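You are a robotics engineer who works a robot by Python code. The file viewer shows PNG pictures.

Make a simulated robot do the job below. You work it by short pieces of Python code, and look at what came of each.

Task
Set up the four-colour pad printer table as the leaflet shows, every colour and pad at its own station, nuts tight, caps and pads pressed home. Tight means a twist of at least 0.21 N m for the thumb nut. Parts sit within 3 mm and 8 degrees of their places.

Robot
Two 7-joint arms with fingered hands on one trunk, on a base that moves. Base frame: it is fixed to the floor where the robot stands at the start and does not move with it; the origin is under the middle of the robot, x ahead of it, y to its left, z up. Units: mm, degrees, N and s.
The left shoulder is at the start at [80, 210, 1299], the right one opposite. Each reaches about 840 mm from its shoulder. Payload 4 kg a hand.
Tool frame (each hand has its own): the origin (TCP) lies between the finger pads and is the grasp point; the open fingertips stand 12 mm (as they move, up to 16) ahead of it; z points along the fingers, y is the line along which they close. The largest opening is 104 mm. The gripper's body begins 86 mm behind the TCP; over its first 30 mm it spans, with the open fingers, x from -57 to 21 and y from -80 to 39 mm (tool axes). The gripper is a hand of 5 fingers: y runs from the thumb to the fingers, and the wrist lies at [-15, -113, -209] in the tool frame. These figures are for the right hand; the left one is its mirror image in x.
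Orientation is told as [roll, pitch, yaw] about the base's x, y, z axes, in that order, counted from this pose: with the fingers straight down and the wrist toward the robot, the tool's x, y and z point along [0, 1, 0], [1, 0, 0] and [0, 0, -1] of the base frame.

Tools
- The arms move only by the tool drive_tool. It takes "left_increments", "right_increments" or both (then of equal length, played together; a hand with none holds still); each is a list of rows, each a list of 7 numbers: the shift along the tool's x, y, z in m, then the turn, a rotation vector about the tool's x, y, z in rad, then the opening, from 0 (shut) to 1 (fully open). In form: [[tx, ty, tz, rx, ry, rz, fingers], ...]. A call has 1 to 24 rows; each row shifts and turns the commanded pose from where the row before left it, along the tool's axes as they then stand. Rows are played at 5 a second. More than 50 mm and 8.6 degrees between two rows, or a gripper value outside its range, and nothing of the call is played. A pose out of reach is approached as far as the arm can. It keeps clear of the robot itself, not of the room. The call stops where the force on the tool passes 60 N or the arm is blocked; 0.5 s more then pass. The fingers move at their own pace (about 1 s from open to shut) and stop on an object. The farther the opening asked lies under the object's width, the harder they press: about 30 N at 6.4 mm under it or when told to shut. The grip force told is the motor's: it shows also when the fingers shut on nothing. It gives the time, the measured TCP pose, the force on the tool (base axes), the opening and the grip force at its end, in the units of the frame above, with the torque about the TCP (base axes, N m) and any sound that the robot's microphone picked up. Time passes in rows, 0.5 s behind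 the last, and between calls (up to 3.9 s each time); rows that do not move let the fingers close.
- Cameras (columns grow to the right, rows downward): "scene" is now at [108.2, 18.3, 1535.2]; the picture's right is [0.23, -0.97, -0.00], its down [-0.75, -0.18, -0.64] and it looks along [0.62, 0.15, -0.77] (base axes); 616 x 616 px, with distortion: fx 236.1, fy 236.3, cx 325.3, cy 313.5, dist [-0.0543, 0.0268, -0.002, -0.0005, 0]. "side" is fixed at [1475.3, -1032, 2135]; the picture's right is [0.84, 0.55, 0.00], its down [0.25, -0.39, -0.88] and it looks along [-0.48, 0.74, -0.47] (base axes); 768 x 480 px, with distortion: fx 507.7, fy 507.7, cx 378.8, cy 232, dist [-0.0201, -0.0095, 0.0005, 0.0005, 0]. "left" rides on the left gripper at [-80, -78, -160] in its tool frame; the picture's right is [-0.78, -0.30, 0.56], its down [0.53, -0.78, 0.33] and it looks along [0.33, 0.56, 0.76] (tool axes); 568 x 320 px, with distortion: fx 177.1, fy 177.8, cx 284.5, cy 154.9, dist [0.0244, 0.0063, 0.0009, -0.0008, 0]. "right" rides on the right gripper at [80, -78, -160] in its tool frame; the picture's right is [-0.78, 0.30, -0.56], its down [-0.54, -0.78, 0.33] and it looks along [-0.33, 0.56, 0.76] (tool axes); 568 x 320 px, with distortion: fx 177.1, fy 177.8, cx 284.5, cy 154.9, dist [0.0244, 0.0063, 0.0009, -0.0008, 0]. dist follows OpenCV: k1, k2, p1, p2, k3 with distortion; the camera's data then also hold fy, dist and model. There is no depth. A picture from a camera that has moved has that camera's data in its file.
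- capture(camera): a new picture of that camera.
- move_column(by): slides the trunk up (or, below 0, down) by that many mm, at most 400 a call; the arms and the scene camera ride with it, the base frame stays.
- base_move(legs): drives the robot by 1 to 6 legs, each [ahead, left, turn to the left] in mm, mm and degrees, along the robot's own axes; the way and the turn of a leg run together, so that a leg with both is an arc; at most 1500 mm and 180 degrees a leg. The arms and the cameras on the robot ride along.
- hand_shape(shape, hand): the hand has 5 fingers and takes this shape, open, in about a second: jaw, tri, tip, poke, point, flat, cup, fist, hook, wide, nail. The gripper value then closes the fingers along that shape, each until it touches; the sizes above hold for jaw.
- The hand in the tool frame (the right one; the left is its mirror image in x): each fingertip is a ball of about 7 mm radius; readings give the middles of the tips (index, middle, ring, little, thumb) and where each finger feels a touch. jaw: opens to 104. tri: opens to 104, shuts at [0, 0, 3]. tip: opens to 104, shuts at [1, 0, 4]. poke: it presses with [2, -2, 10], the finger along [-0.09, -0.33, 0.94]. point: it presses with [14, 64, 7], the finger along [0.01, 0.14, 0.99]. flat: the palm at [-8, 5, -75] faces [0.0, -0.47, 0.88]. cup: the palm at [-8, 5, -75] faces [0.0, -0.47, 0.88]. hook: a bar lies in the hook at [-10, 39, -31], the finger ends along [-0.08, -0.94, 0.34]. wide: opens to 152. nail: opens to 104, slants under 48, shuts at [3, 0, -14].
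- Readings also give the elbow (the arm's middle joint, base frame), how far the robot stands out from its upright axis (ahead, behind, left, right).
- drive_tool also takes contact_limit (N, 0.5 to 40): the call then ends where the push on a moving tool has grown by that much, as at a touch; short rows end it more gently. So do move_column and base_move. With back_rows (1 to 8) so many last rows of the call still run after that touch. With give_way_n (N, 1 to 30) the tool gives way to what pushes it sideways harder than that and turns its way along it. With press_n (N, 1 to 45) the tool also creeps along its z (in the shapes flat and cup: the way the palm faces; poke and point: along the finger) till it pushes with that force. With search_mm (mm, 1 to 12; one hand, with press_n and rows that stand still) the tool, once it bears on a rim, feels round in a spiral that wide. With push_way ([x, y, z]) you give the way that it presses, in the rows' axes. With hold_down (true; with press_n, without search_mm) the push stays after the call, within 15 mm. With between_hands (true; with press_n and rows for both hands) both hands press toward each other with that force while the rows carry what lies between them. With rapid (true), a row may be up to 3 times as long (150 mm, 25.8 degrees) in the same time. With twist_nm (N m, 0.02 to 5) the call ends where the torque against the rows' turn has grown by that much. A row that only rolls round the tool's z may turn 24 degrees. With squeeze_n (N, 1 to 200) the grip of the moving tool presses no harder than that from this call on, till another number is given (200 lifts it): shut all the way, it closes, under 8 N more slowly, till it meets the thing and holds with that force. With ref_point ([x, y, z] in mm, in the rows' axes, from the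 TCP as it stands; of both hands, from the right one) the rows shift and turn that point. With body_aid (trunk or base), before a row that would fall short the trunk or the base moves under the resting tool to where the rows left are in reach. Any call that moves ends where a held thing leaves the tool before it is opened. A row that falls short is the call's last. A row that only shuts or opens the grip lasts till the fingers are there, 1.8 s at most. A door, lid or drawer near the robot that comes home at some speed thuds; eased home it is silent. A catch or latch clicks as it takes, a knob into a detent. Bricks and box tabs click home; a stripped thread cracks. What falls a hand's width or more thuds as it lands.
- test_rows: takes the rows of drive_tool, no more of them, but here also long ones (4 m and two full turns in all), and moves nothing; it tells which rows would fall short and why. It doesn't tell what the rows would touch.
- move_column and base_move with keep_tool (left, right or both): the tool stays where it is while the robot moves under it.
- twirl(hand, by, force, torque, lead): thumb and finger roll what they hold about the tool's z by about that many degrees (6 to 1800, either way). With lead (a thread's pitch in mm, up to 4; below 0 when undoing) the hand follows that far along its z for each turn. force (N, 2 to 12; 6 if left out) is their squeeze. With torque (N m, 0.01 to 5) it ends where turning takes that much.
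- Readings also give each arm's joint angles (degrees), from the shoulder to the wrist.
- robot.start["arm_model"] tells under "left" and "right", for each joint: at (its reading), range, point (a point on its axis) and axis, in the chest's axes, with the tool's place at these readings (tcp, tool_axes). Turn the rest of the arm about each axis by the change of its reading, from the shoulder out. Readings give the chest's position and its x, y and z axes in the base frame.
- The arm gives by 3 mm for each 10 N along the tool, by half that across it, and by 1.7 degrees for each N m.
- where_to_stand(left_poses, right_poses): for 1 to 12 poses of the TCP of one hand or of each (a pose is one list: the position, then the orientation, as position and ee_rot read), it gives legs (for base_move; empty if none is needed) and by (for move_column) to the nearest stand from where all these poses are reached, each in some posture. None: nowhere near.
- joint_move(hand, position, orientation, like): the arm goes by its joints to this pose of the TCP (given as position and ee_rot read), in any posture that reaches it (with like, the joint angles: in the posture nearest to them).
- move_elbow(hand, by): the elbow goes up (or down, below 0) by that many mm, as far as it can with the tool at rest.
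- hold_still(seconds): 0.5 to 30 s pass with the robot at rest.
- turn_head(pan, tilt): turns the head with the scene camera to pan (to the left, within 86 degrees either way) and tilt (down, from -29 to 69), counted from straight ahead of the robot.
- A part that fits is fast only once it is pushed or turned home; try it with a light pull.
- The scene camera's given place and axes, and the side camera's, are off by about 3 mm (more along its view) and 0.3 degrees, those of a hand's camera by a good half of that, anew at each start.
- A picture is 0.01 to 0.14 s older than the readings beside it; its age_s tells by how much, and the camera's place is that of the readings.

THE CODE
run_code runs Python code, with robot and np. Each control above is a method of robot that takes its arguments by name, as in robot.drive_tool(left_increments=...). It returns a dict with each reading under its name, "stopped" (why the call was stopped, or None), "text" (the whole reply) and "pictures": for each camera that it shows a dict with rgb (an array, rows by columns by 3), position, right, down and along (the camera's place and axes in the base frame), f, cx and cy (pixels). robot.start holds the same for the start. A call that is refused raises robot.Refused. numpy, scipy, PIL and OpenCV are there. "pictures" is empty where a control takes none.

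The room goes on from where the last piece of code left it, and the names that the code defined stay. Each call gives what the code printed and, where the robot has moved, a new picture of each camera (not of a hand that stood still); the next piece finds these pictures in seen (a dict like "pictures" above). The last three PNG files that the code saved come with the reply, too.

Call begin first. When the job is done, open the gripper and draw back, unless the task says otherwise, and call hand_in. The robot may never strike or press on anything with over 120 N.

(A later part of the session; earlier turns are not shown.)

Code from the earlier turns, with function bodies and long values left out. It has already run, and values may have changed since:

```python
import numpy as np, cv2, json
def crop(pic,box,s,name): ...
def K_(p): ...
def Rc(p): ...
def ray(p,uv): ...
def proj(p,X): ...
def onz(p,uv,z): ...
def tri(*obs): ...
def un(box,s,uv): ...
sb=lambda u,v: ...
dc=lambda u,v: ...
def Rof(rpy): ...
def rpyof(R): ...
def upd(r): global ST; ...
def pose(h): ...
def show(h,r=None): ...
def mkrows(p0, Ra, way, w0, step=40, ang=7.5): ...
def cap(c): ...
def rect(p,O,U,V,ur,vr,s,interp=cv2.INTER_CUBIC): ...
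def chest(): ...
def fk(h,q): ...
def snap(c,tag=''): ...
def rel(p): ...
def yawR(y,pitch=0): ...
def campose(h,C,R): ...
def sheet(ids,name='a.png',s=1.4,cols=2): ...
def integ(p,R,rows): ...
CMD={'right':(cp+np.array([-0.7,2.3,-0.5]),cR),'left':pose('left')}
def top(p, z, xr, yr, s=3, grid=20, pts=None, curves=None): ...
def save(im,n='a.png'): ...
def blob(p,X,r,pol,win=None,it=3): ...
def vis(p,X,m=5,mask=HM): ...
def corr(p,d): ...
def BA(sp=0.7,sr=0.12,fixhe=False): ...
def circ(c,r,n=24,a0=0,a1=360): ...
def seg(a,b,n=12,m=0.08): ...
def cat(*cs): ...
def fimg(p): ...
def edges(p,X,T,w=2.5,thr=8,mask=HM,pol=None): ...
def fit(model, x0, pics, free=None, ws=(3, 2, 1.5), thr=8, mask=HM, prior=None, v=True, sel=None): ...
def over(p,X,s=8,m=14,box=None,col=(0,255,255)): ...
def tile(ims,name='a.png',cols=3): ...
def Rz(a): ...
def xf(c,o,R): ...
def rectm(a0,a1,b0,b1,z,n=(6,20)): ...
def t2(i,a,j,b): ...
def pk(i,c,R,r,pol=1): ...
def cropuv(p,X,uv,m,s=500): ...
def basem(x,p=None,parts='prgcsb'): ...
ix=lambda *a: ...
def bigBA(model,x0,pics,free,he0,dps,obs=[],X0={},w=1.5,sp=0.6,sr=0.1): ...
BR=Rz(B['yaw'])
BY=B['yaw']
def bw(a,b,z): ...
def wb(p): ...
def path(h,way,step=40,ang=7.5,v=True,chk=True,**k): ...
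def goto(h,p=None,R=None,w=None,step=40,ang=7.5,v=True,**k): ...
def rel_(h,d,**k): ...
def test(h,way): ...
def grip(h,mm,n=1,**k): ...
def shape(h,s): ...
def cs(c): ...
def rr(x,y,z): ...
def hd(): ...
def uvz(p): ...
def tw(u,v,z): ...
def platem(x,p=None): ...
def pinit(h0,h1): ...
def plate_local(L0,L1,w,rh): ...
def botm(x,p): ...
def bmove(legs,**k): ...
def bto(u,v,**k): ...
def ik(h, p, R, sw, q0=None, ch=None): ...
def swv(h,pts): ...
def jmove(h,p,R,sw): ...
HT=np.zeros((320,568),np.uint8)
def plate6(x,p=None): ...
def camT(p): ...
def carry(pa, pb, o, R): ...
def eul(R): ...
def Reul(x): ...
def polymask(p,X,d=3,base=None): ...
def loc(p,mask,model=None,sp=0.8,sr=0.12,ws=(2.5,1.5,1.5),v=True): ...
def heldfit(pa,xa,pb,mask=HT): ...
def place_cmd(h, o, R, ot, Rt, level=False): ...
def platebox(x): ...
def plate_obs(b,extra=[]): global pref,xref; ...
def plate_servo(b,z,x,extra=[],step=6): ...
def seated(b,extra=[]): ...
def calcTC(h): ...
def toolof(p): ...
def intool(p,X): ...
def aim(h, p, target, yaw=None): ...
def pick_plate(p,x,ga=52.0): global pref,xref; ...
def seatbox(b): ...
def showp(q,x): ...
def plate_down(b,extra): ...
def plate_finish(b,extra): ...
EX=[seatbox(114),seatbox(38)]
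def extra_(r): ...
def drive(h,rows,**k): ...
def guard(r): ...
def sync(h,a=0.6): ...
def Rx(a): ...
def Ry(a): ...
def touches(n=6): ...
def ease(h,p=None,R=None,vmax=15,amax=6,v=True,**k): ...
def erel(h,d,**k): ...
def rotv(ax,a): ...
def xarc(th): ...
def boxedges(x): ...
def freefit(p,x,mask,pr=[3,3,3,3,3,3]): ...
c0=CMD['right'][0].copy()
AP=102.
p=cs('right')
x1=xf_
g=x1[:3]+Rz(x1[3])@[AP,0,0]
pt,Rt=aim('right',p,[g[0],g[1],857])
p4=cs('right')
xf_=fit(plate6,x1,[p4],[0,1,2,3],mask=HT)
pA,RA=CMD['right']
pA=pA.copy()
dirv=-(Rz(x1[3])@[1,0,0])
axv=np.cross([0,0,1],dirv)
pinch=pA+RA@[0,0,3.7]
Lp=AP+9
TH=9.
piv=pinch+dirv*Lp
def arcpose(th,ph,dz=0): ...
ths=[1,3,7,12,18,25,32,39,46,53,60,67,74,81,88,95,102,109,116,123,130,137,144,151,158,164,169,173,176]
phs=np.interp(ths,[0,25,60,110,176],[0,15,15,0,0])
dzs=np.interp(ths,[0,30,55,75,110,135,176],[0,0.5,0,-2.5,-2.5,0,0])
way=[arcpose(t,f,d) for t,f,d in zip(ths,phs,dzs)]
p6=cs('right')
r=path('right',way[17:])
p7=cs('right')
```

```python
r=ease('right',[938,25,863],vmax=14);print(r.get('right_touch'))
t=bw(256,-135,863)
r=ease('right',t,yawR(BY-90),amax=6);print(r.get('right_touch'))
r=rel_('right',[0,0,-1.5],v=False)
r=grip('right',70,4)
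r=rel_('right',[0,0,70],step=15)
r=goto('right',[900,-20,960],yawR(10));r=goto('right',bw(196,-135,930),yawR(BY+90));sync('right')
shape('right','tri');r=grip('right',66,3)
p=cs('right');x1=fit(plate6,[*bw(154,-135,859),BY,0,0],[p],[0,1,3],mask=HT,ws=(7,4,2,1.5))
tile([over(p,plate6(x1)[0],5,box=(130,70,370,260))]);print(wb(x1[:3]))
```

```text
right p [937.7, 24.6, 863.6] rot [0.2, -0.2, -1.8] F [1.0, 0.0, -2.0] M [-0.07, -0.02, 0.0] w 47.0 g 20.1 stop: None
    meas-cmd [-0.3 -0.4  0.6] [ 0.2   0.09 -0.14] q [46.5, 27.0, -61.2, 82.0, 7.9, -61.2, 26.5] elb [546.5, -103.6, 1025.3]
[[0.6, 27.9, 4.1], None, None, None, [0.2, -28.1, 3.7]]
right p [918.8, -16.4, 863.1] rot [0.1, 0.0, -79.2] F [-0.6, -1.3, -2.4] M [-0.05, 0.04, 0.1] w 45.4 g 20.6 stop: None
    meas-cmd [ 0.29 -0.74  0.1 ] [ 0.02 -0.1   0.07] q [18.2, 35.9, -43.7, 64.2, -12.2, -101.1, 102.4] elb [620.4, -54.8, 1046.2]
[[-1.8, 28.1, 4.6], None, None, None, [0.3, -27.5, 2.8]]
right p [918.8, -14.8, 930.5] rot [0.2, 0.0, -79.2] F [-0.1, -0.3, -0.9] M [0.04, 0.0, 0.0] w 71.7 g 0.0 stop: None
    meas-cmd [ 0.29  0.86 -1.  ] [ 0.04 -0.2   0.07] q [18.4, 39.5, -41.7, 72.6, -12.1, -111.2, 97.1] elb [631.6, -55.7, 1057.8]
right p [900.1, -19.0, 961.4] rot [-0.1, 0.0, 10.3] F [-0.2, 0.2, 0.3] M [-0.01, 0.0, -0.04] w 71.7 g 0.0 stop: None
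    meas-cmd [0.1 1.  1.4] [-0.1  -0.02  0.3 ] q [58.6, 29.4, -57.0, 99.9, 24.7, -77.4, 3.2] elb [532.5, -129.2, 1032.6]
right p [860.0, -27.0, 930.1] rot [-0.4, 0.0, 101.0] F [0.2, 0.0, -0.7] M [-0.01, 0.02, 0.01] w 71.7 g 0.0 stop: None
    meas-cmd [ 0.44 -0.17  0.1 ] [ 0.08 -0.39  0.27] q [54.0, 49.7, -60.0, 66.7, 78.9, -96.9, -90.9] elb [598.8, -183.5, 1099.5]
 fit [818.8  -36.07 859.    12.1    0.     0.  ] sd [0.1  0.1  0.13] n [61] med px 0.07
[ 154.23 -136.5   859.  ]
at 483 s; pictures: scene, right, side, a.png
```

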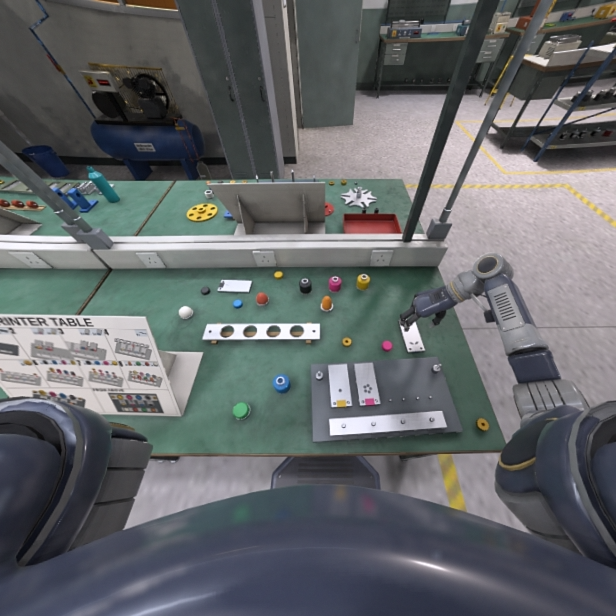

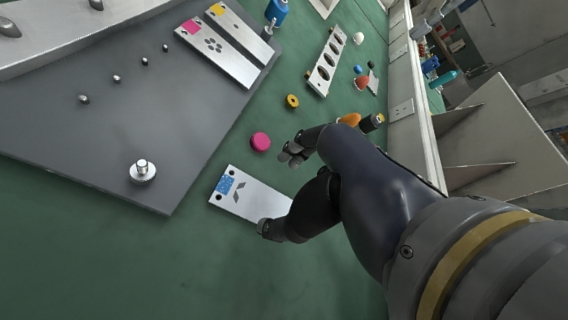

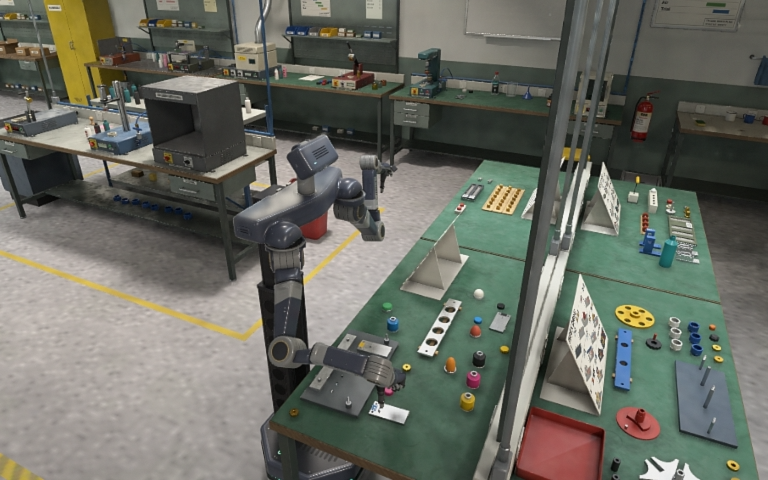

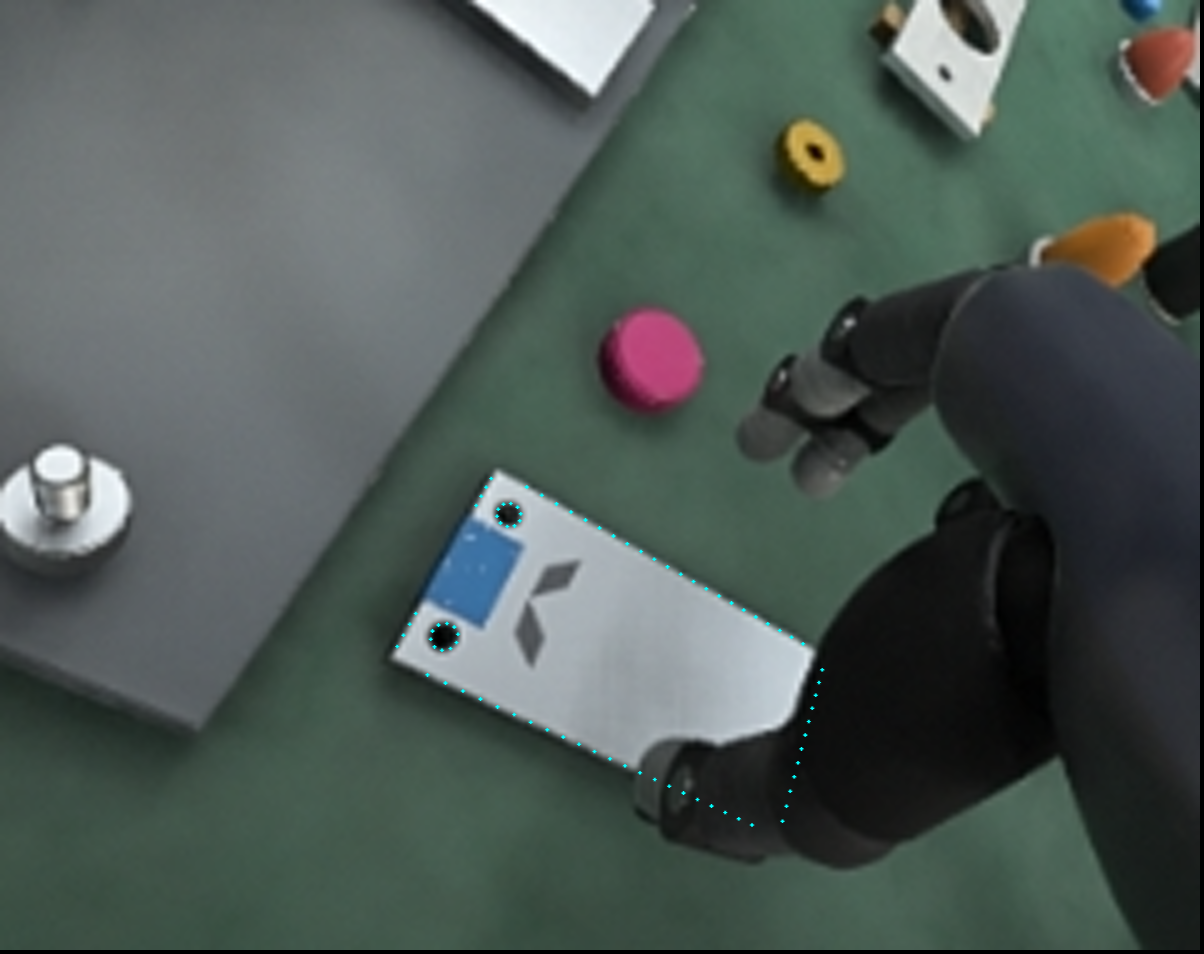

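```python
def shallow_grip(p,x,ga=52.,sq=22):
    g=x[:3]+Rz(x[3])@[ga,0,0]
    pt,Rt=aim('right',p,[g[0],g[1],875],x[3]+90);goto('right',pt,yawR(rpyof(Rt)[2])@Rx(-0.6),w=66/104,step=12,v=False)
    p=cs('right');x=fit(plate6,x,[p],[0,1,3],mask=HT);g=x[:3]+Rz(x[3])@[ga,0,0]
    pt,Rt=aim('right',p,[g[0],g[1],867],x[3]+90);goto('right',pt,Rt,v=False,w=61/104)
    r=rel_('right',[0,0,-10],step=1.0,contact_limit=3)
    if not r['stopped']: raise Exception('no touch')
    rel_('right',[0,0,-3.5],step=1.2,v=False)
    r=grip('right',0,3,squeeze_n=sq);show('right');print(r.get('right_touch'))
    p5=cs('right');x5=fit(plate6,x,[p5],[0,1,3],mask=HT,ws=(5,3,2,1.5));print('in tool',intool(p5,x5[:3]))
    return p5,x5
p5,x5=shallow_grip(p,x1)
pA,RA=pose('right')[0]*[0,0,1]+CMD['right'][0]*[1,1,0],CMD['right'][1]
PHI=8.5
Rp=BR@Ry(PHI);far=bw(120+108*np.cos(np.radians(PHI)),-135,850)
op=far+Rp@[-111,0,9.]      # holes, top face, when propped
M=Rp@Reul(x5).T
pt=op+M@(pA-x5[:3]);Rt=M@RA
r=path('right',[(pA+[0,0,6],RA,None,3),(pA+[0,0,15],Rt,None,4),(pt+[0,0,6],Rt,None,9),(pt+[0,0,0],Rt,None,2)],ang=3.5);print(r.get('right_touch'))
r=grip('right',66,3)
p=cs('right');xp=np.r_[op,eul(Rp)];xp=fit(plate6,xp,[p],[0,1,3],mask=HT,ws=(5,3,2,1.5));print(intool(p,xp[:3]+Reul(xp)@[52,0,0]))
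tile([over(p,plate6(xp)[0],5,box=(130,70,370,260))])
```

```text
fit [819.37 -36.31 859.    12.04   0.     0.  ] sd [0.08 0.1  0.15] n [51] med px 0.09
right p [871.1, -28.0, 862.8] rot [0.2, -0.6, 102.5] F [-0.8, 0.1, 1.9] M [-0.01, -0.02, 0.04] w 61.2 g 0.0 stop: stopped in row 9 (right hand): the force on the tool changed by as much as was asked; the commanded pose now lies on the row's line, as far along as the tool got
    meas-cmd [-0.3  -2.19  0.01] [-0.04  0.2   0.27] q [48.8, 48.2, -61.2, 52.7, 78.2, -90.3, -101.5] elb [611.8, -166.5, 1091.4]
right p [871.7, -26.6, 862.6] rot [0.0, -0.1, 102.5] F [-0.1, -0.7, 7.2] M [-0.23, -0.03, 0.0] w 47.6 g 22.3 stop: None
[[8.6, 27.9, 4.3], [-8.7, 28.1, 4.1], None, None, [0.9, -29.6, 5.0]]
 fit [820.59 -37.7  859.    11.52   0.     0.  ] sd [0.07 0.1  0.17] n [47] med px 0.12
in tool [53.1   0.51  2.29]
right p [834.1, -30.6, 871.5] rot [8.5, -0.5, 101.5] F [0.3, -0.4, -2.6] M [-0.07, -0.02, -0.01] w 46.8 g 21.7 stop: None
    meas-cmd [-0.11 -0.5   0.34] [-0.19 -0.04  0.16] q [51.0, 47.0, -61.9, 56.6, 76.8, -97.4, -94.0] elb [602.5, -168.6, 1087.6]
[[8.5, 27.6, 3.8], [-9.3, 27.7, 4.2], None, None, [-0.3, -27.4, 2.7]]
 fit [781.84 -39.83 875.31  10.98  -0.     8.5 ] sd [0.09 0.11 0.21] n [47] med px 0.18
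[ 0.77 -0.18  1.69]
at 499 s; pictures: scene, right, side, a.png
```

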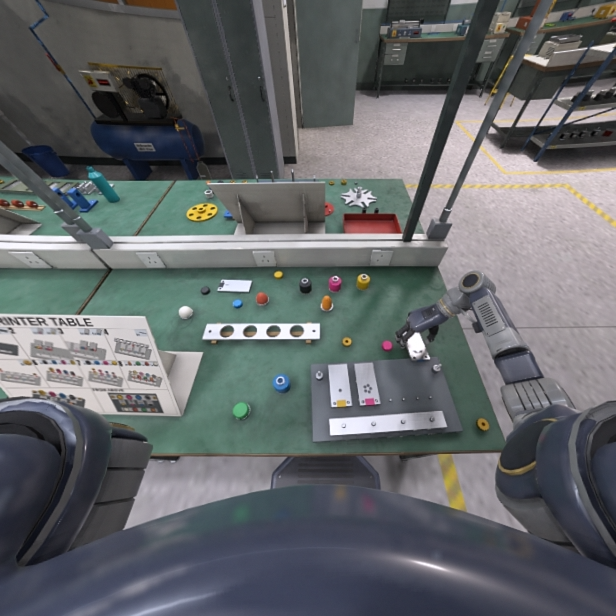

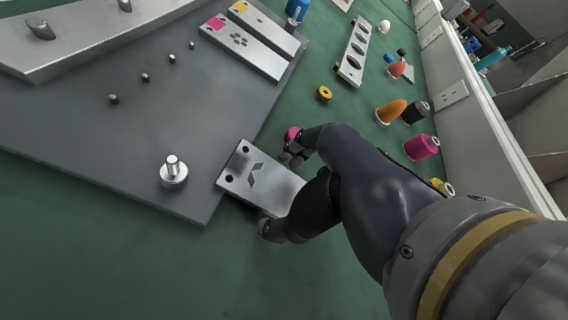

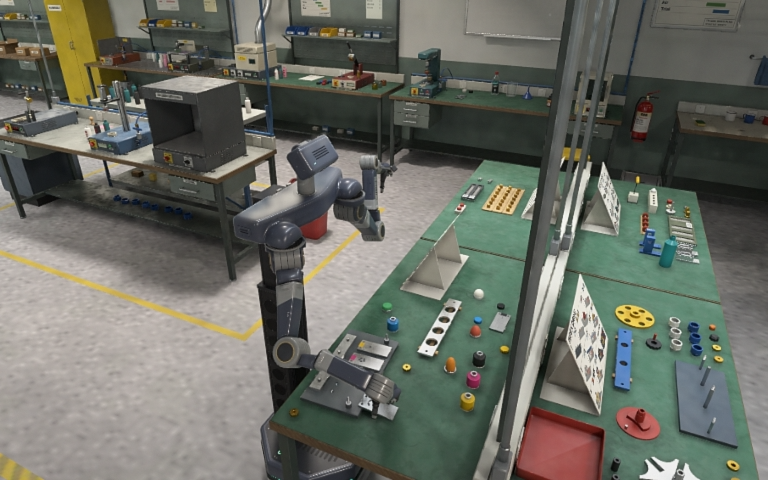

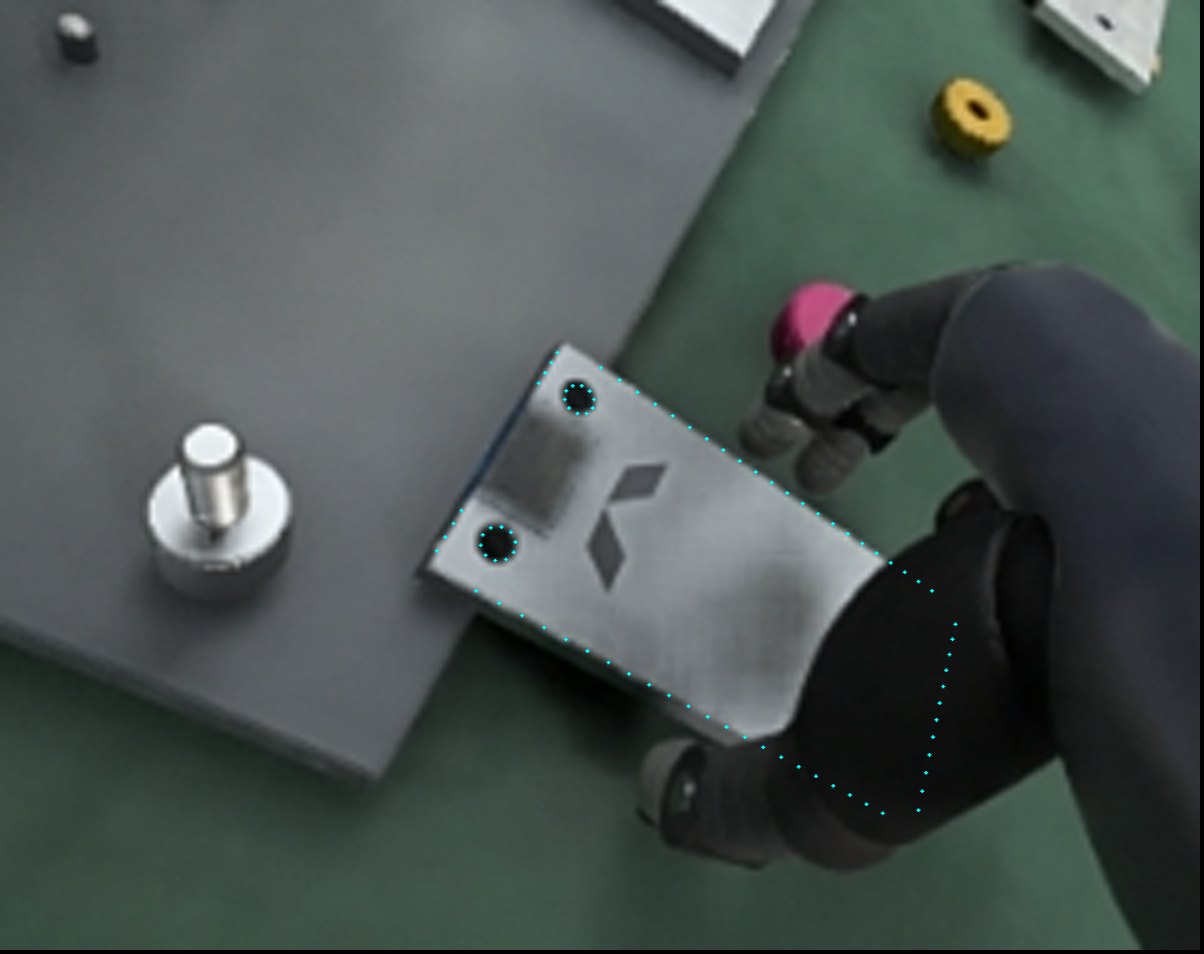

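```python
R=CMD['right'][1]
r=guard(goto('right',CMD['right'][0]+R@[0.5,0,3.6],R@Rx(0.4),w=60/104,step=1.2,contact_limit=5))
r=grip('right',0,4,squeeze_n=25);show('right');print(r.get('right_touch'))
p5=cs('right');x5=fit(plate6,xp,[p5],[0,1,3],mask=HT,ws=(4,3,2,1.5));print('in tool',intool(p5,x5[:3]+Reul(x5)@[52,0,0]))
pA,RA=CMD['right']
r=ease('right',pA+[0,0,22],yawR(BY+90),vmax=5,amax=2);print(r.get('right_touch'))
p6=cs('right');x6=heldfit(p5,x5,p6);print(x6);pref,xref=p6,x6
pt,Rt=place_cmd('right',xref[:3],Reul(xref),bw(0,-38,897),BR)
print(pt-CMD['right'][0])
r=ease('right',[*CMD['right'][0][:2],pt[2]],vmax=5)
r=ease('right',bw(150,-45,pt[2]),vmax=12)
r=ease('right',pt,Rt,vmax=12);print(r.get('right_touch'))
q1,x1=plate_obs(-38,EX);showp(q1,x1)
```

```text
right p [832.6, -30.2, 866.3] rot [8.5, -0.5, 101.5] F [-0.1, -0.2, 0.5] M [0.03, 0.03, 0.02] w 60.9 g 0.0 stop: None
    meas-cmd [-0.59  0.06 -1.37] [0.19 0.04 0.1 ] q [50.9, 46.6, -62.0, 56.0, 76.5, -96.9, -94.6] elb [602.3, -167.4, 1085.2]
right p [832.4, -30.4, 866.2] rot [8.6, -0.5, 101.6] F [0.0, 0.1, -0.3] M [-0.02, 0.0, 0.03] w 45.4 g 25.1 stop: None
[[7.6, 27.4, 4.1], [-9.0, 28.0, 4.5], None, None, [-0.1, -28.6, 3.5]]
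 fit [782.17 -40.71 875.31  11.25  -0.     8.5 ] sd [0.08 0.11 0.19] n [45] med px 0.19
in tool [-0.12  0.12 -2.11]
right p [832.9, -31.3, 888.5] rot [0.3, -0.2, 100.7] F [0.1, 0.2, -5.3] M [0.0, 0.0, -0.01] w 45.1 g 25.1 stop: None
    meas-cmd [-0.29 -1.04 -1.17] [ 0.14  0.33 -0.03] q [58.6, 43.7, -63.3, 68.4, 75.1, -94.8, -93.9] elb [574.3, -174.8, 1076.6]
[[8.9, 27.5, 4.1], [-9.3, 26.6, 3.3], None, None, [-0.2, -28.2, 3.0]]
 held change [ 0.02 -0.57  0.05 -0.6   0.38  0.52]
[783.74 -40.15 891.39   9.67  -0.06   0.75]
[-135.     73.06    5.61]
right p [833.6, -31.0, 893.5] rot [0.0, -0.1, 100.7] F [-0.1, -0.6, -5.6] M [-0.02, 0.03, -0.02] w 44.9 g 25.2 stop: None
    meas-cmd [ 0.41 -0.74 -1.78] [ 0.1   0.02 -0.03] q [58.8, 43.7, -63.0, 69.3, 75.1, -95.2, -93.4] elb [573.0, -177.7, 1074.8]
right p [796.8, 52.9, 893.3] rot [0.1, 0.0, 100.7] F [-0.4, 1.2, -5.7] M [-0.01, 0.04, 0.01] w 44.9 g 24.9 stop: None
    meas-cmd [-0.82 -0.14 -1.98] [-0.02  0.1  -0.03] q [58.5, 35.4, -67.7, 83.5, 69.5, -92.2, -81.0] elb [552.7, -151.7, 1047.3]
right p [696.6, 42.0, 894.9] rot [0.4, 0.0, 101.6] F [0.2, -0.2, -5.3] M [0.02, 0.0, 0.06] w 44.9 g 25.5 stop: None
    meas-cmd [-1.6  -0.8  -0.38] [-0.08  0.39 -0.18] q [91.3, 20.0, -87.0, 103.2, 58.7, -103.3, -84.6] elb [451.2, -111.1, 1014.1]
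[[9.4, 28.7, 3.8], [-9.3, 28.6, 3.9], None, None, [0.4, -27.9, 2.8]]
 held change [ 0.01  0.   -0.05  0.58 -0.21 -0.85]
 loc [ 0.17 -0.59  0.64 -0.05  0.12  0.02] n 169 med 0.18
 holes rel. pins (a,b,top z): [ -2.56   0.23 896.25] yaw 0.33 roll -0.19 pitch -0.25
at 513 s; pictures: scene, right, side, a.png
```

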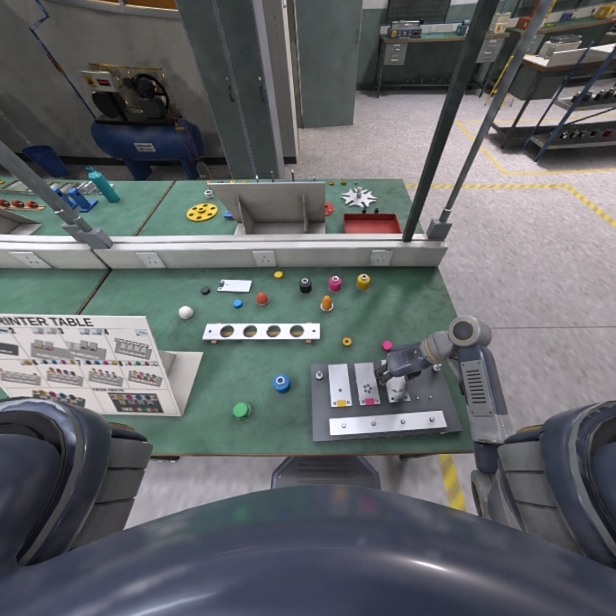

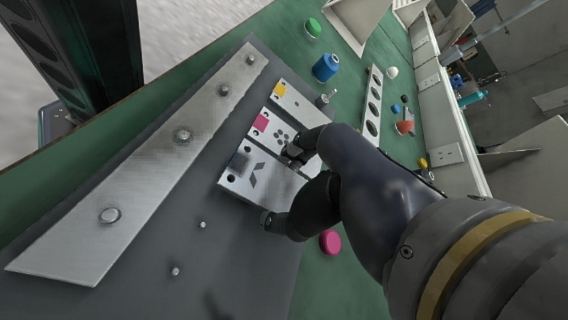

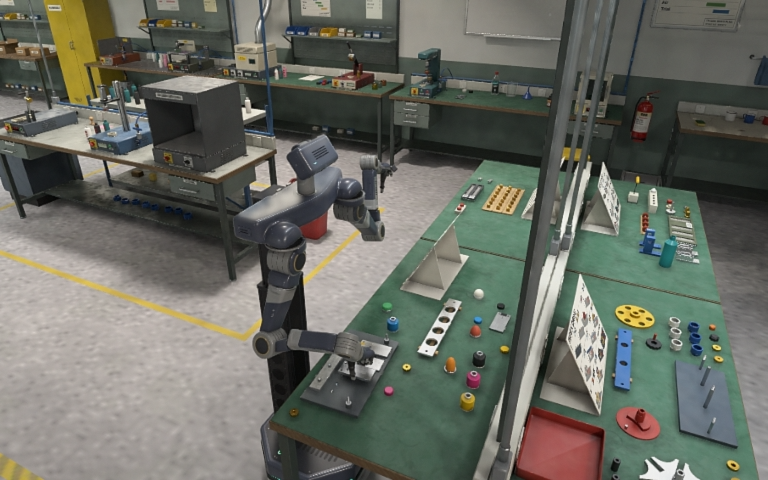

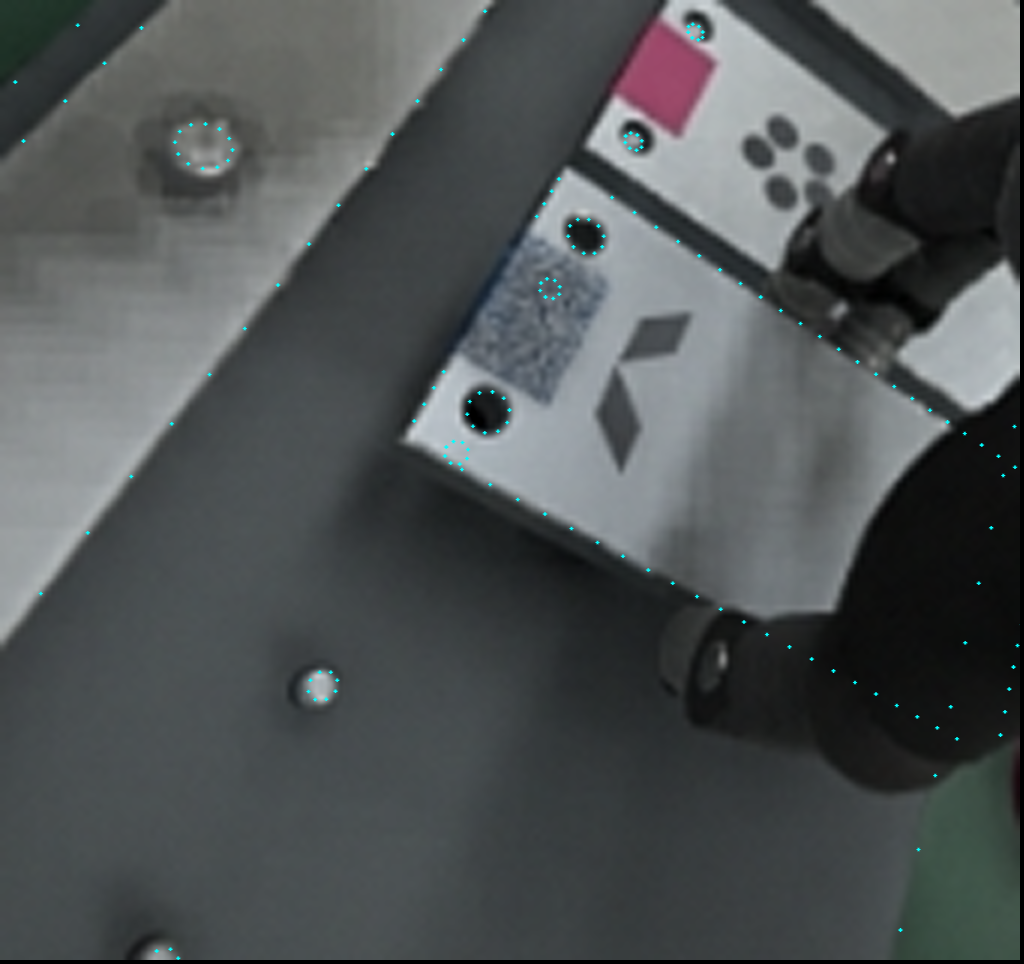

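```python
def tipdown(x,deg):
    pA,RA=CMD['right'];M=rotv(BR@[0,1,0],-deg);goto('right',x[:3]+M@(pA-x[:3]),M@RA,v=False)
def plate_down2(b,extra,x):
    tipdown(x,2+x[5]);q,x=plate_obs(b,extra)
    q,x=plate_servo(b,887,x,extra)
    q,x=plate_servo(b,885.5,x,extra)
    if np.linalg.norm((wb(x[:3])-[0,b,0])[:2])>0.5: q,x=plate_servo(b,885.5,x,extra)
    r=rel_('right',BR@[0.2,0,-5.0],step=1,contact_limit=5)
    q,x=plate_obs(b,extra);showp(q,x);return q,x
q1,x1=plate_down2(-38,EX,x1)
```

```text
held change [-0.03 -0.03 -0.04  0.64 -0.15 -0.72]
 loc [-0.68 -0.69 -0.29 -0.04  0.16  0.04] n 163 med 0.19
 holes rel. pins (a,b,top z): [ -1.75   0.65 897.08] yaw 0.37 roll -0.38 pitch -2.09
right p [698.7, 40.4, 885.4] rot [-1.4, 0.2, 101.6] F [-0.1, -0.2, -5.9] M [-0.03, 0.03, 0.04] w 44.9 g 25.0 stop: None
    meas-cmd [-1.4  -1.76 -1.42] [-0.23  0.31  0.18] q [94.8, 23.7, -93.7, 102.9, 61.3, -97.4, -85.2] elb [445.3, -131.4, 1029.2]
 held change [-0.05  0.05 -0.04  0.65 -0.18 -0.8 ]
 loc [ 0.47  0.15  1.61 -0.13  0.08  0.04] n 166 med 0.18
 holes rel. pins (a,b,top z): [ -0.35  -0.6  885.88] yaw 0.41 roll -0.46 pitch -1.95
right p [700.8, 42.9, 885.5] rot [-1.4, 0.1, 101.1] F [0.5, 0.5, -5.8] M [0.0, 0.01, 0.02] w 44.9 g 25.1 stop: None
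    meas-cmd [ 0.39  0.45 -0.94] [-0.13  0.33  0.08] q [94.7, 23.5, -93.5, 102.9, 61.1, -97.2, -84.7] elb [446.1, -130.3, 1024.1]
 held change [-0.05  0.01 -0.06  0.61 -0.3  -0.63]
 loc [-0.28 -0.23 -0.43 -0.05  0.02  0.09] n 161 med 0.15
 holes rel. pins (a,b,top z): [  0.89   0.68 886.5 ] yaw -0.15 roll -0.59 pitch -1.75
right p [698.1, 40.8, 884.0] rot [-1.6, 0.1, 101.1] F [0.2, 0.1, -5.4] M [0.03, 0.02, 0.0] w 44.9 g 24.9 stop: None
    meas-cmd [-1.54 -0.97 -1.43] [-0.09  0.13 -0.08] q [95.7, 23.4, -94.2, 102.9, 61.0, -97.2, -85.2] elb [444.4, -131.2, 1028.4]
 held change [-0.06 -0.06 -0.07  0.59 -0.35 -0.51]
 loc [ 0.01 -0.    0.84 -0.04  0.14 -0.  ] n 166 med 0.19
 holes rel. pins (a,b,top z): [ -0.61  -0.28 885.  ] yaw -0.21 roll -0.62 pitch -1.67
right p [699.4, 41.1, 879.8] rot [-1.4, 0.1, 101.2] F [0.6, 0.9, -3.8] M [-0.03, 0.01, 0.02] w 44.3 g 24.9 stop: None
    meas-cmd [-0.44 -0.7  -0.63] [-0.13  0.33  0.02] q [95.7, 23.3, -94.5, 102.1, 60.8, -96.6, -85.8] elb [444.4, -131.2, 1028.4]
 held change [-0.5  -0.1  -0.04  0.47 -0.16  1.17]
 loc [-0.41 -1.17 -0.12 -0.02  0.09  0.13] n 162 med 0.18
 holes rel. pins (a,b,top z): [ -0.11  -0.29 882.05] yaw -0.30 roll -0.38 pitch 0.05
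at 522 s; pictures: scene, right, side, a.png
```

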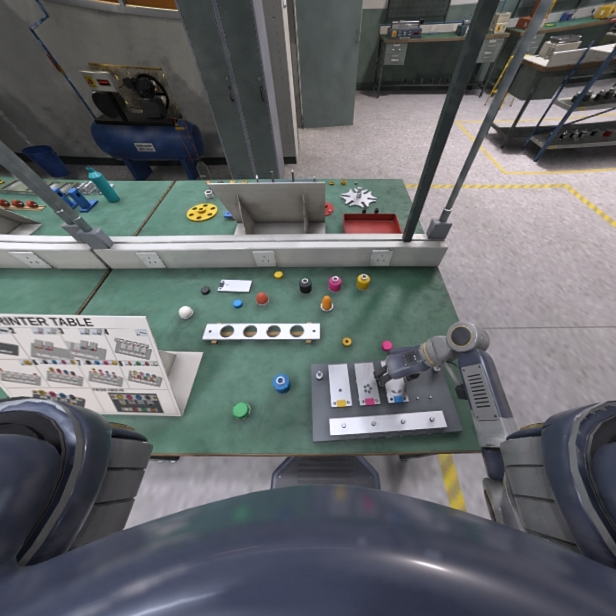

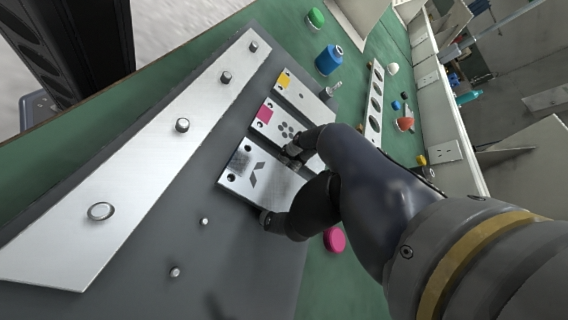

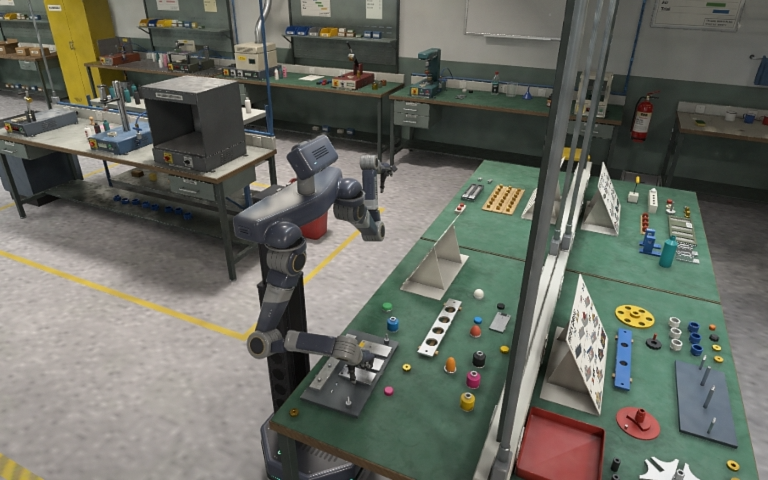

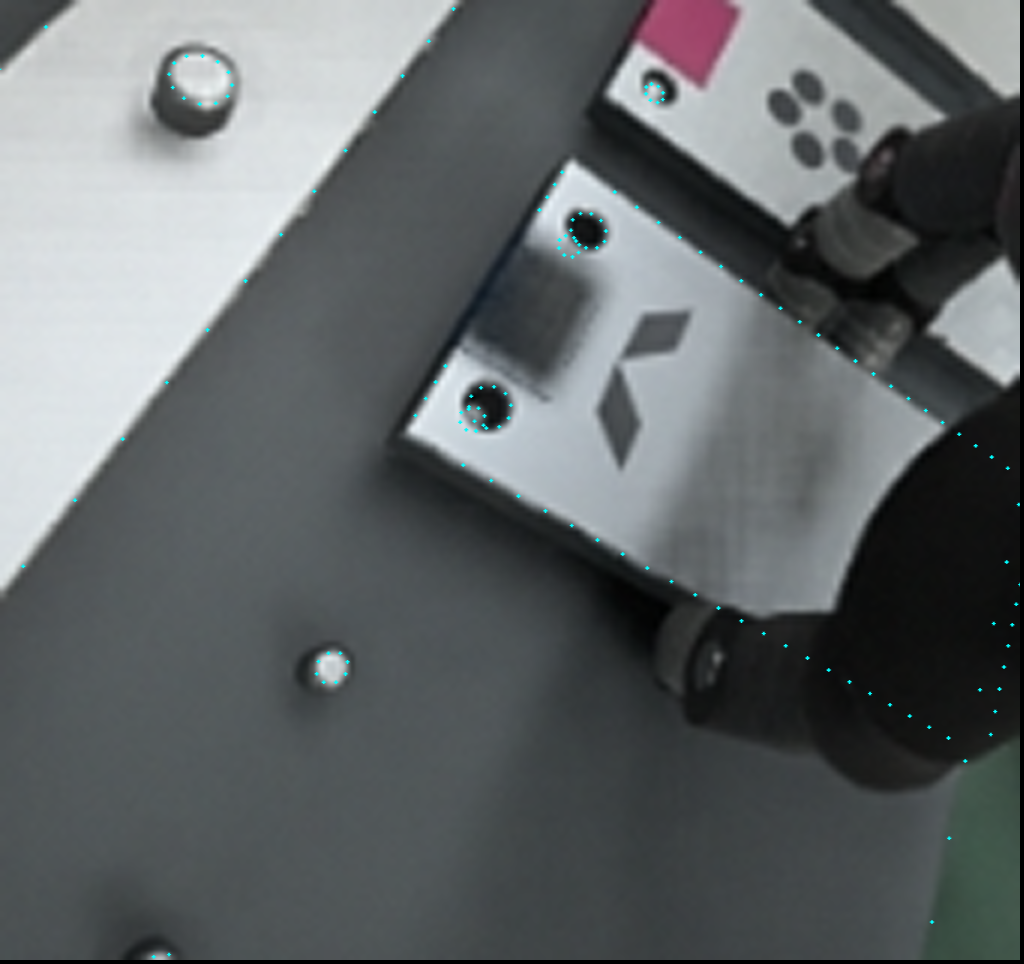

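```python
def wiggle(b,extra,plim):
    c0=CMD['right'][0].copy()
    for da,db in [(0.6,0.3),(0.3,0.9),(-0.4,0.6),(1.0,-0.2),(1.2,0.6),(-0.7,0),(0,-0.7),(0,0)]:
        r=goto('right',c0+BR@[da,db,0],v=False);print((da,db),r['right_force'])
        q,x=plate_obs(b,extra)
        if x[5]<plim: break
    showp(q,x);return q,x
q1,x1=wiggle(-38,EX,-1.0)
```

```text
(0.6, 0.3) [0.5, -0.2, -4.2]
 held change [-0.5  -0.11 -0.02  0.52 -0.08  1.14]
 loc [-0.33 -1.23 -0.14 -0.03  0.08  0.12] n 163 med 0.17
 holes rel. pins (a,b,top z): [ -0.14  -0.31 882.1 ] yaw -0.25 roll -0.30 pitch 0.03
(0.3, 0.9) [0.5, -0.1, -5.0]
 held change [-0.42 -0.15 -0.    0.76 -0.01  1.61]
 loc [ 1.25  0.04  0.26 -0.13  0.03  0.05] n 164 med 0.17
 holes rel. pins (a,b,top z): [ -0.19   0.2  882.17] yaw 0.00 roll -0.22 pitch 0.52
(-0.4, 0.6) [2.0, -0.3, -4.8]
 held change [-0.44 -0.15 -0.03  0.75 -0.1   2.31]
 loc [ 1.22 -0.08  0.16 -0.15  0.06 -0.01] n 163 med 0.16
 holes rel. pins (a,b,top z): [ -0.63  -0.13 882.99] yaw -0.02 roll -0.33 pitch 1.13
(1.0, -0.2) [1.2, -0.5, -5.7]
 held change [-0.45 -0.14 -0.03  0.58 -0.04  1.67]
 loc [ 0.45 -0.61  0.97 -0.08 -0.   -0.02] n 162 med 0.16
 holes rel. pins (a,b,top z): [ -0.53  -0.4  882.65] yaw -0.22 roll -0.29 pitch 0.58
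(1.2, 0.6) [-0.9, -0.2, -4.2]
 held change [-0.54 -0.25 -0.03  0.57 -0.1   0.05]
 loc [-1.79 -0.14  0.51 -0.1  -0.01  0.03] n 163 med 0.17
 holes rel. pins (a,b,top z): [  0.41  -0.18 880.32] yaw -0.17 roll -0.34 pitch -1.06
at 530 s; pictures: scene, side, a.png
```

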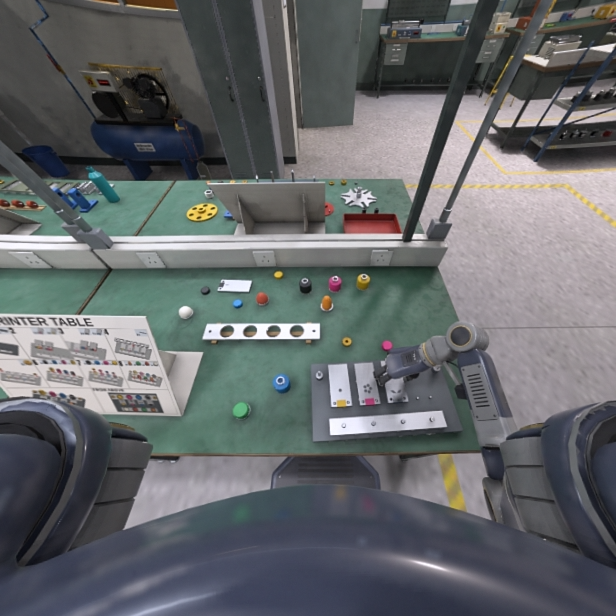

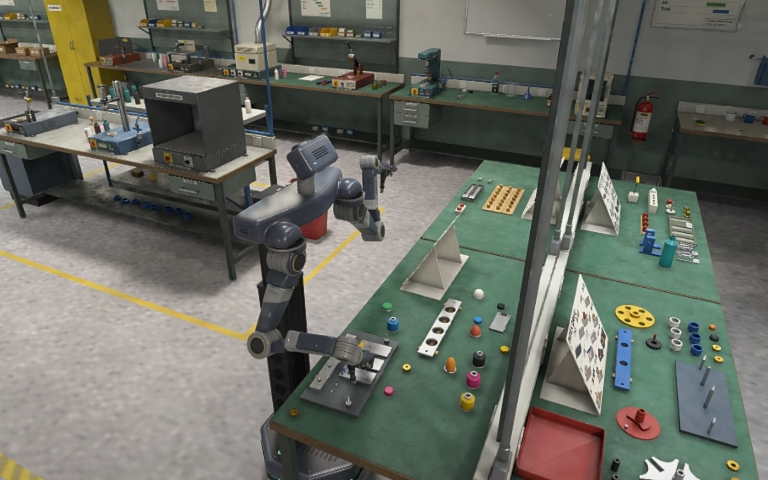

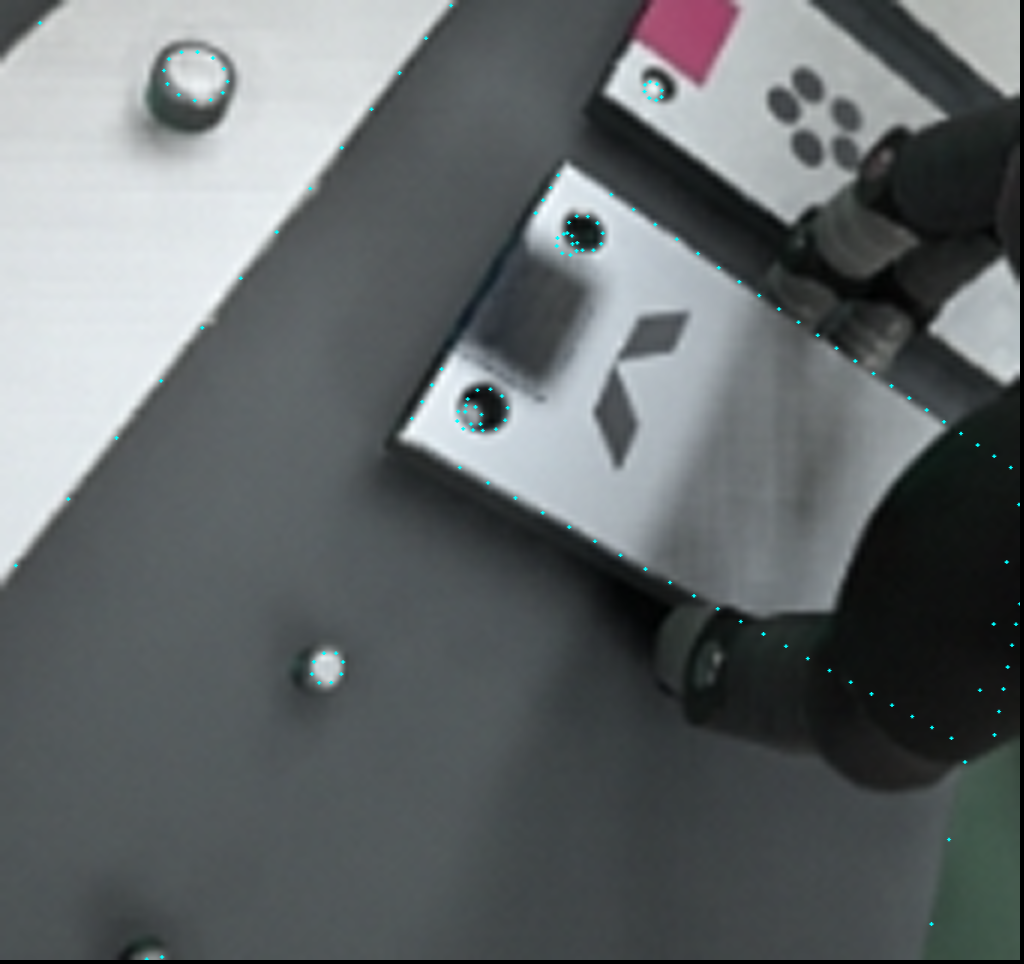

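```python
def plate_finish2(b,extra):
    r=rel_('right',[0,0,-4.5],step=0.8,contact_limit=5)
    q,x=plate_obs(b,extra);showp(q,x)
    if x[2]<880:
        r=grip('right',59,4);print(r['right_force'],r['right_width'])
        r=guard(rel_('right',[0,0,75],step=10,contact_limit=8))
        r=goto('right',bw(60,b-20,965),yawR(BY+90),step=25)
        q2,xs=seated(b,extra)
        save(over(q2,plate6(xs)[0],700,m=40),'b.png')
    else: print('NOT IN')
plate_finish2(-38,EX)
```

```text
right p [701.9, 41.4, 879.2] rot [-1.4, 0.1, 101.2] F [-0.1, 0.4, -5.0] M [0.01, 0.03, -0.03] w 44.7 g 25.3 stop: stopped in row 4 (right hand): the force on the tool changed by as much as was asked; the commanded pose now lies on the row's line, as far along as the tool got
    meas-cmd [ 1.   -1.22  0.  ] [-0.13  0.33  0.02] q [95.5, 23.3, -94.3, 101.8, 60.8, -96.5, -85.9] elb [441.7, -129.8, 1024.9]
 held change [-0.71 -0.32 -0.05  0.4  -0.22  0.31]
 loc [-1.71 -0.11  0.51 -0.12 -0.04  0.04] n 162 med 0.15
 holes rel. pins (a,b,top z): [  0.19  -0.46 880.47] yaw -0.36 roll -0.46 pitch -0.81
NOT IN
at 533 s; pictures: scene, side, a.png
```

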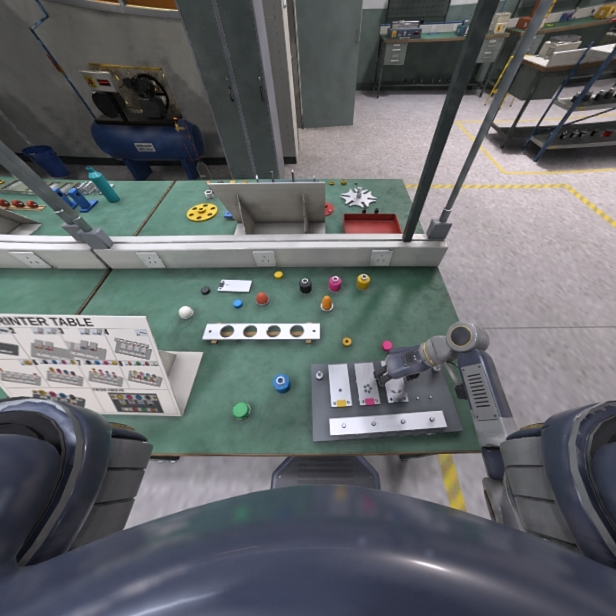

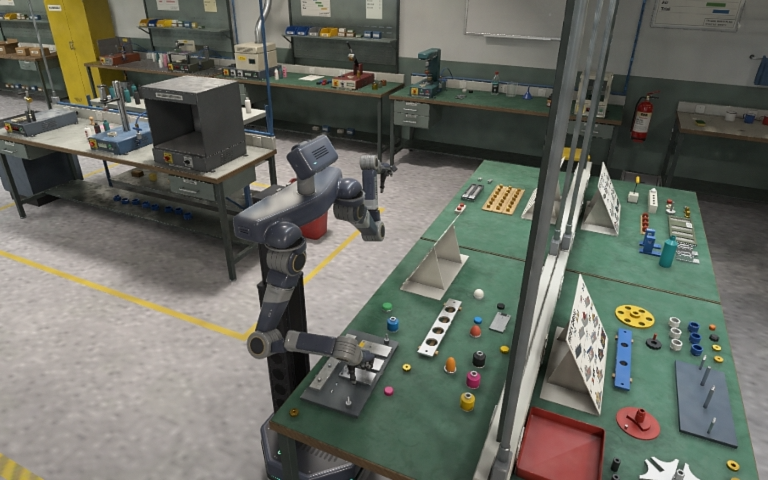

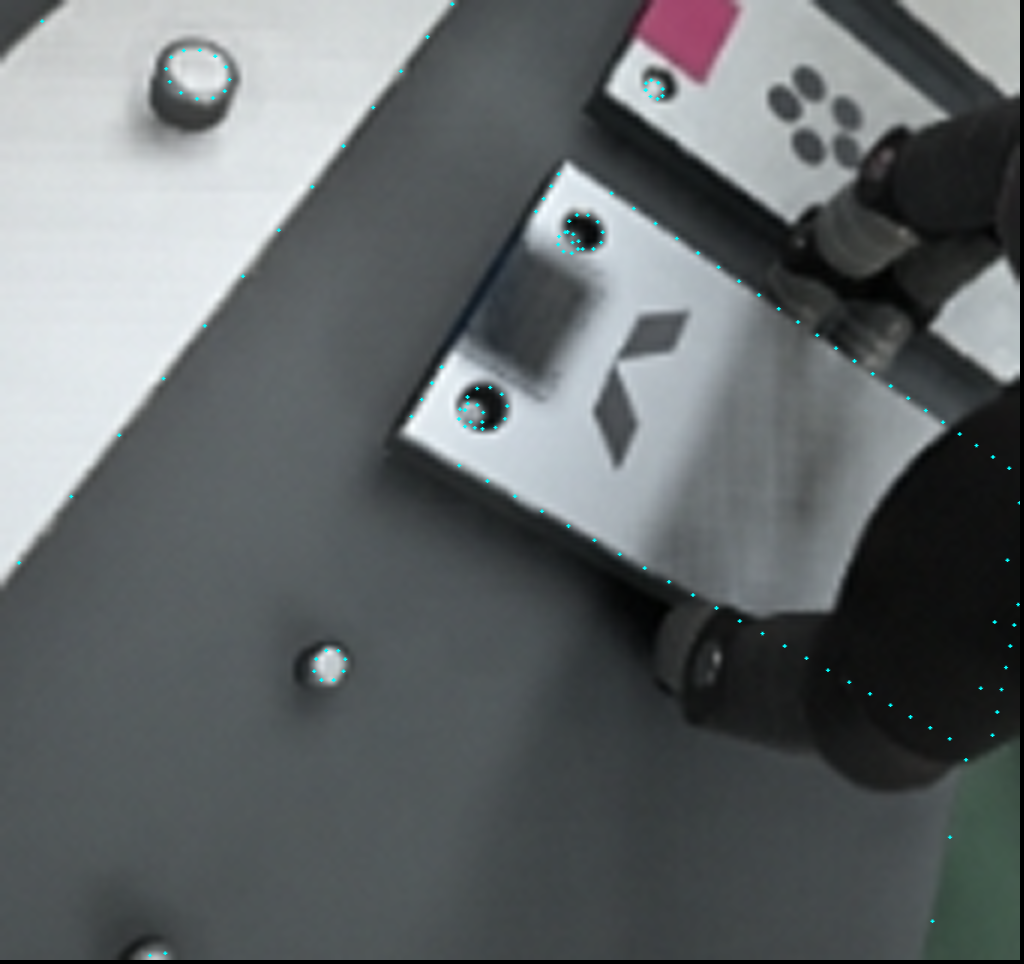

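```python
pA,RA=CMD['right'];M=rotv(BR@[0,1,0],-3);c=pA+[0,0,-4]
r=goto('right',c+M@(pA-c)+[0,0,0.3],M@RA,ang=0.8)
q1,x1=plate_obs(-38,EX);showp(q1,x1)
if x1[2]<879.3:
    r=grip('right',59,4);print(r['right_force'],r['right_width'])
    r=guard(rel_('right',[0,0,75],step=10,contact_limit=8))
    r=goto('right',bw(60,-58,965),yawR(BY+90),step=25)
    q2,xs=seated(-38,EX)
    save(over(q2,plate6(xs)[0],700,m=40),'b.png')
```

```text
right p [700.6, 40.4, 880.1] rot [-4.7, 0.3, 101.2] F [-0.7, 1.0, -5.2] M [-0.01, 0.02, 0.0] w 44.7 g 24.6 stop: None
    meas-cmd [-0.1  -2.18  0.61] [-0.25 -0.    0.03] q [99.6, 27.6, -101.2, 104.0, 63.7, -90.3, -86.2] elb [435.3, -153.1, 1034.0]
 held change [-0.99 -0.45 -0.07  0.26 -0.28  1.28]
 loc [-0.11 -0.17 -0.64 -0.11  0.01  0.01] n 164 med 0.17
 holes rel. pins (a,b,top z): [ -0.26  -0.41 879.23] yaw -0.49 roll -0.61 pitch -3.14
[0.5, -0.5, 0.0] 61.2
right p [700.5, 40.7, 954.3] rot [-4.7, 0.2, 101.2] F [0.0, 0.3, -0.3] M [-0.03, 0.05, 0.0] w 60.5 g 0.0 stop: None
    meas-cmd [-0.2  -1.88 -0.19] [-0.15  0.02  0.03] q [89.4, 31.7, -87.6, 113.1, 70.5, -98.6, -74.7] elb [462.7, -169.0, 1045.1]
right p [712.6, 23.4, 964.5] rot [-0.1, -0.1, 100.6] F [0.6, 0.0, 0.1] M [-0.02, 0.0, 0.03] w 60.5 g 0.1 stop: None
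    meas-cmd [ 0.99 -0.12 -0.5 ] [ 0.12 -0.08 -0.13] q [82.1, 37.8, -80.7, 107.8, 77.2, -100.5, -71.5] elb [490.0, -190.0, 1062.8]
 loc [ 0.42 -0.6   0.43 -0.03  0.02 -0.03] n 189 med 0.20
seated [  0.15  -0.28 876.  ] -0.9784822202551826 | free [  0.23  -0.21 875.81] [-0.71  0.67  0.8 ]
at 544 s; pictures: scene, right, side, a.png, b.png
```

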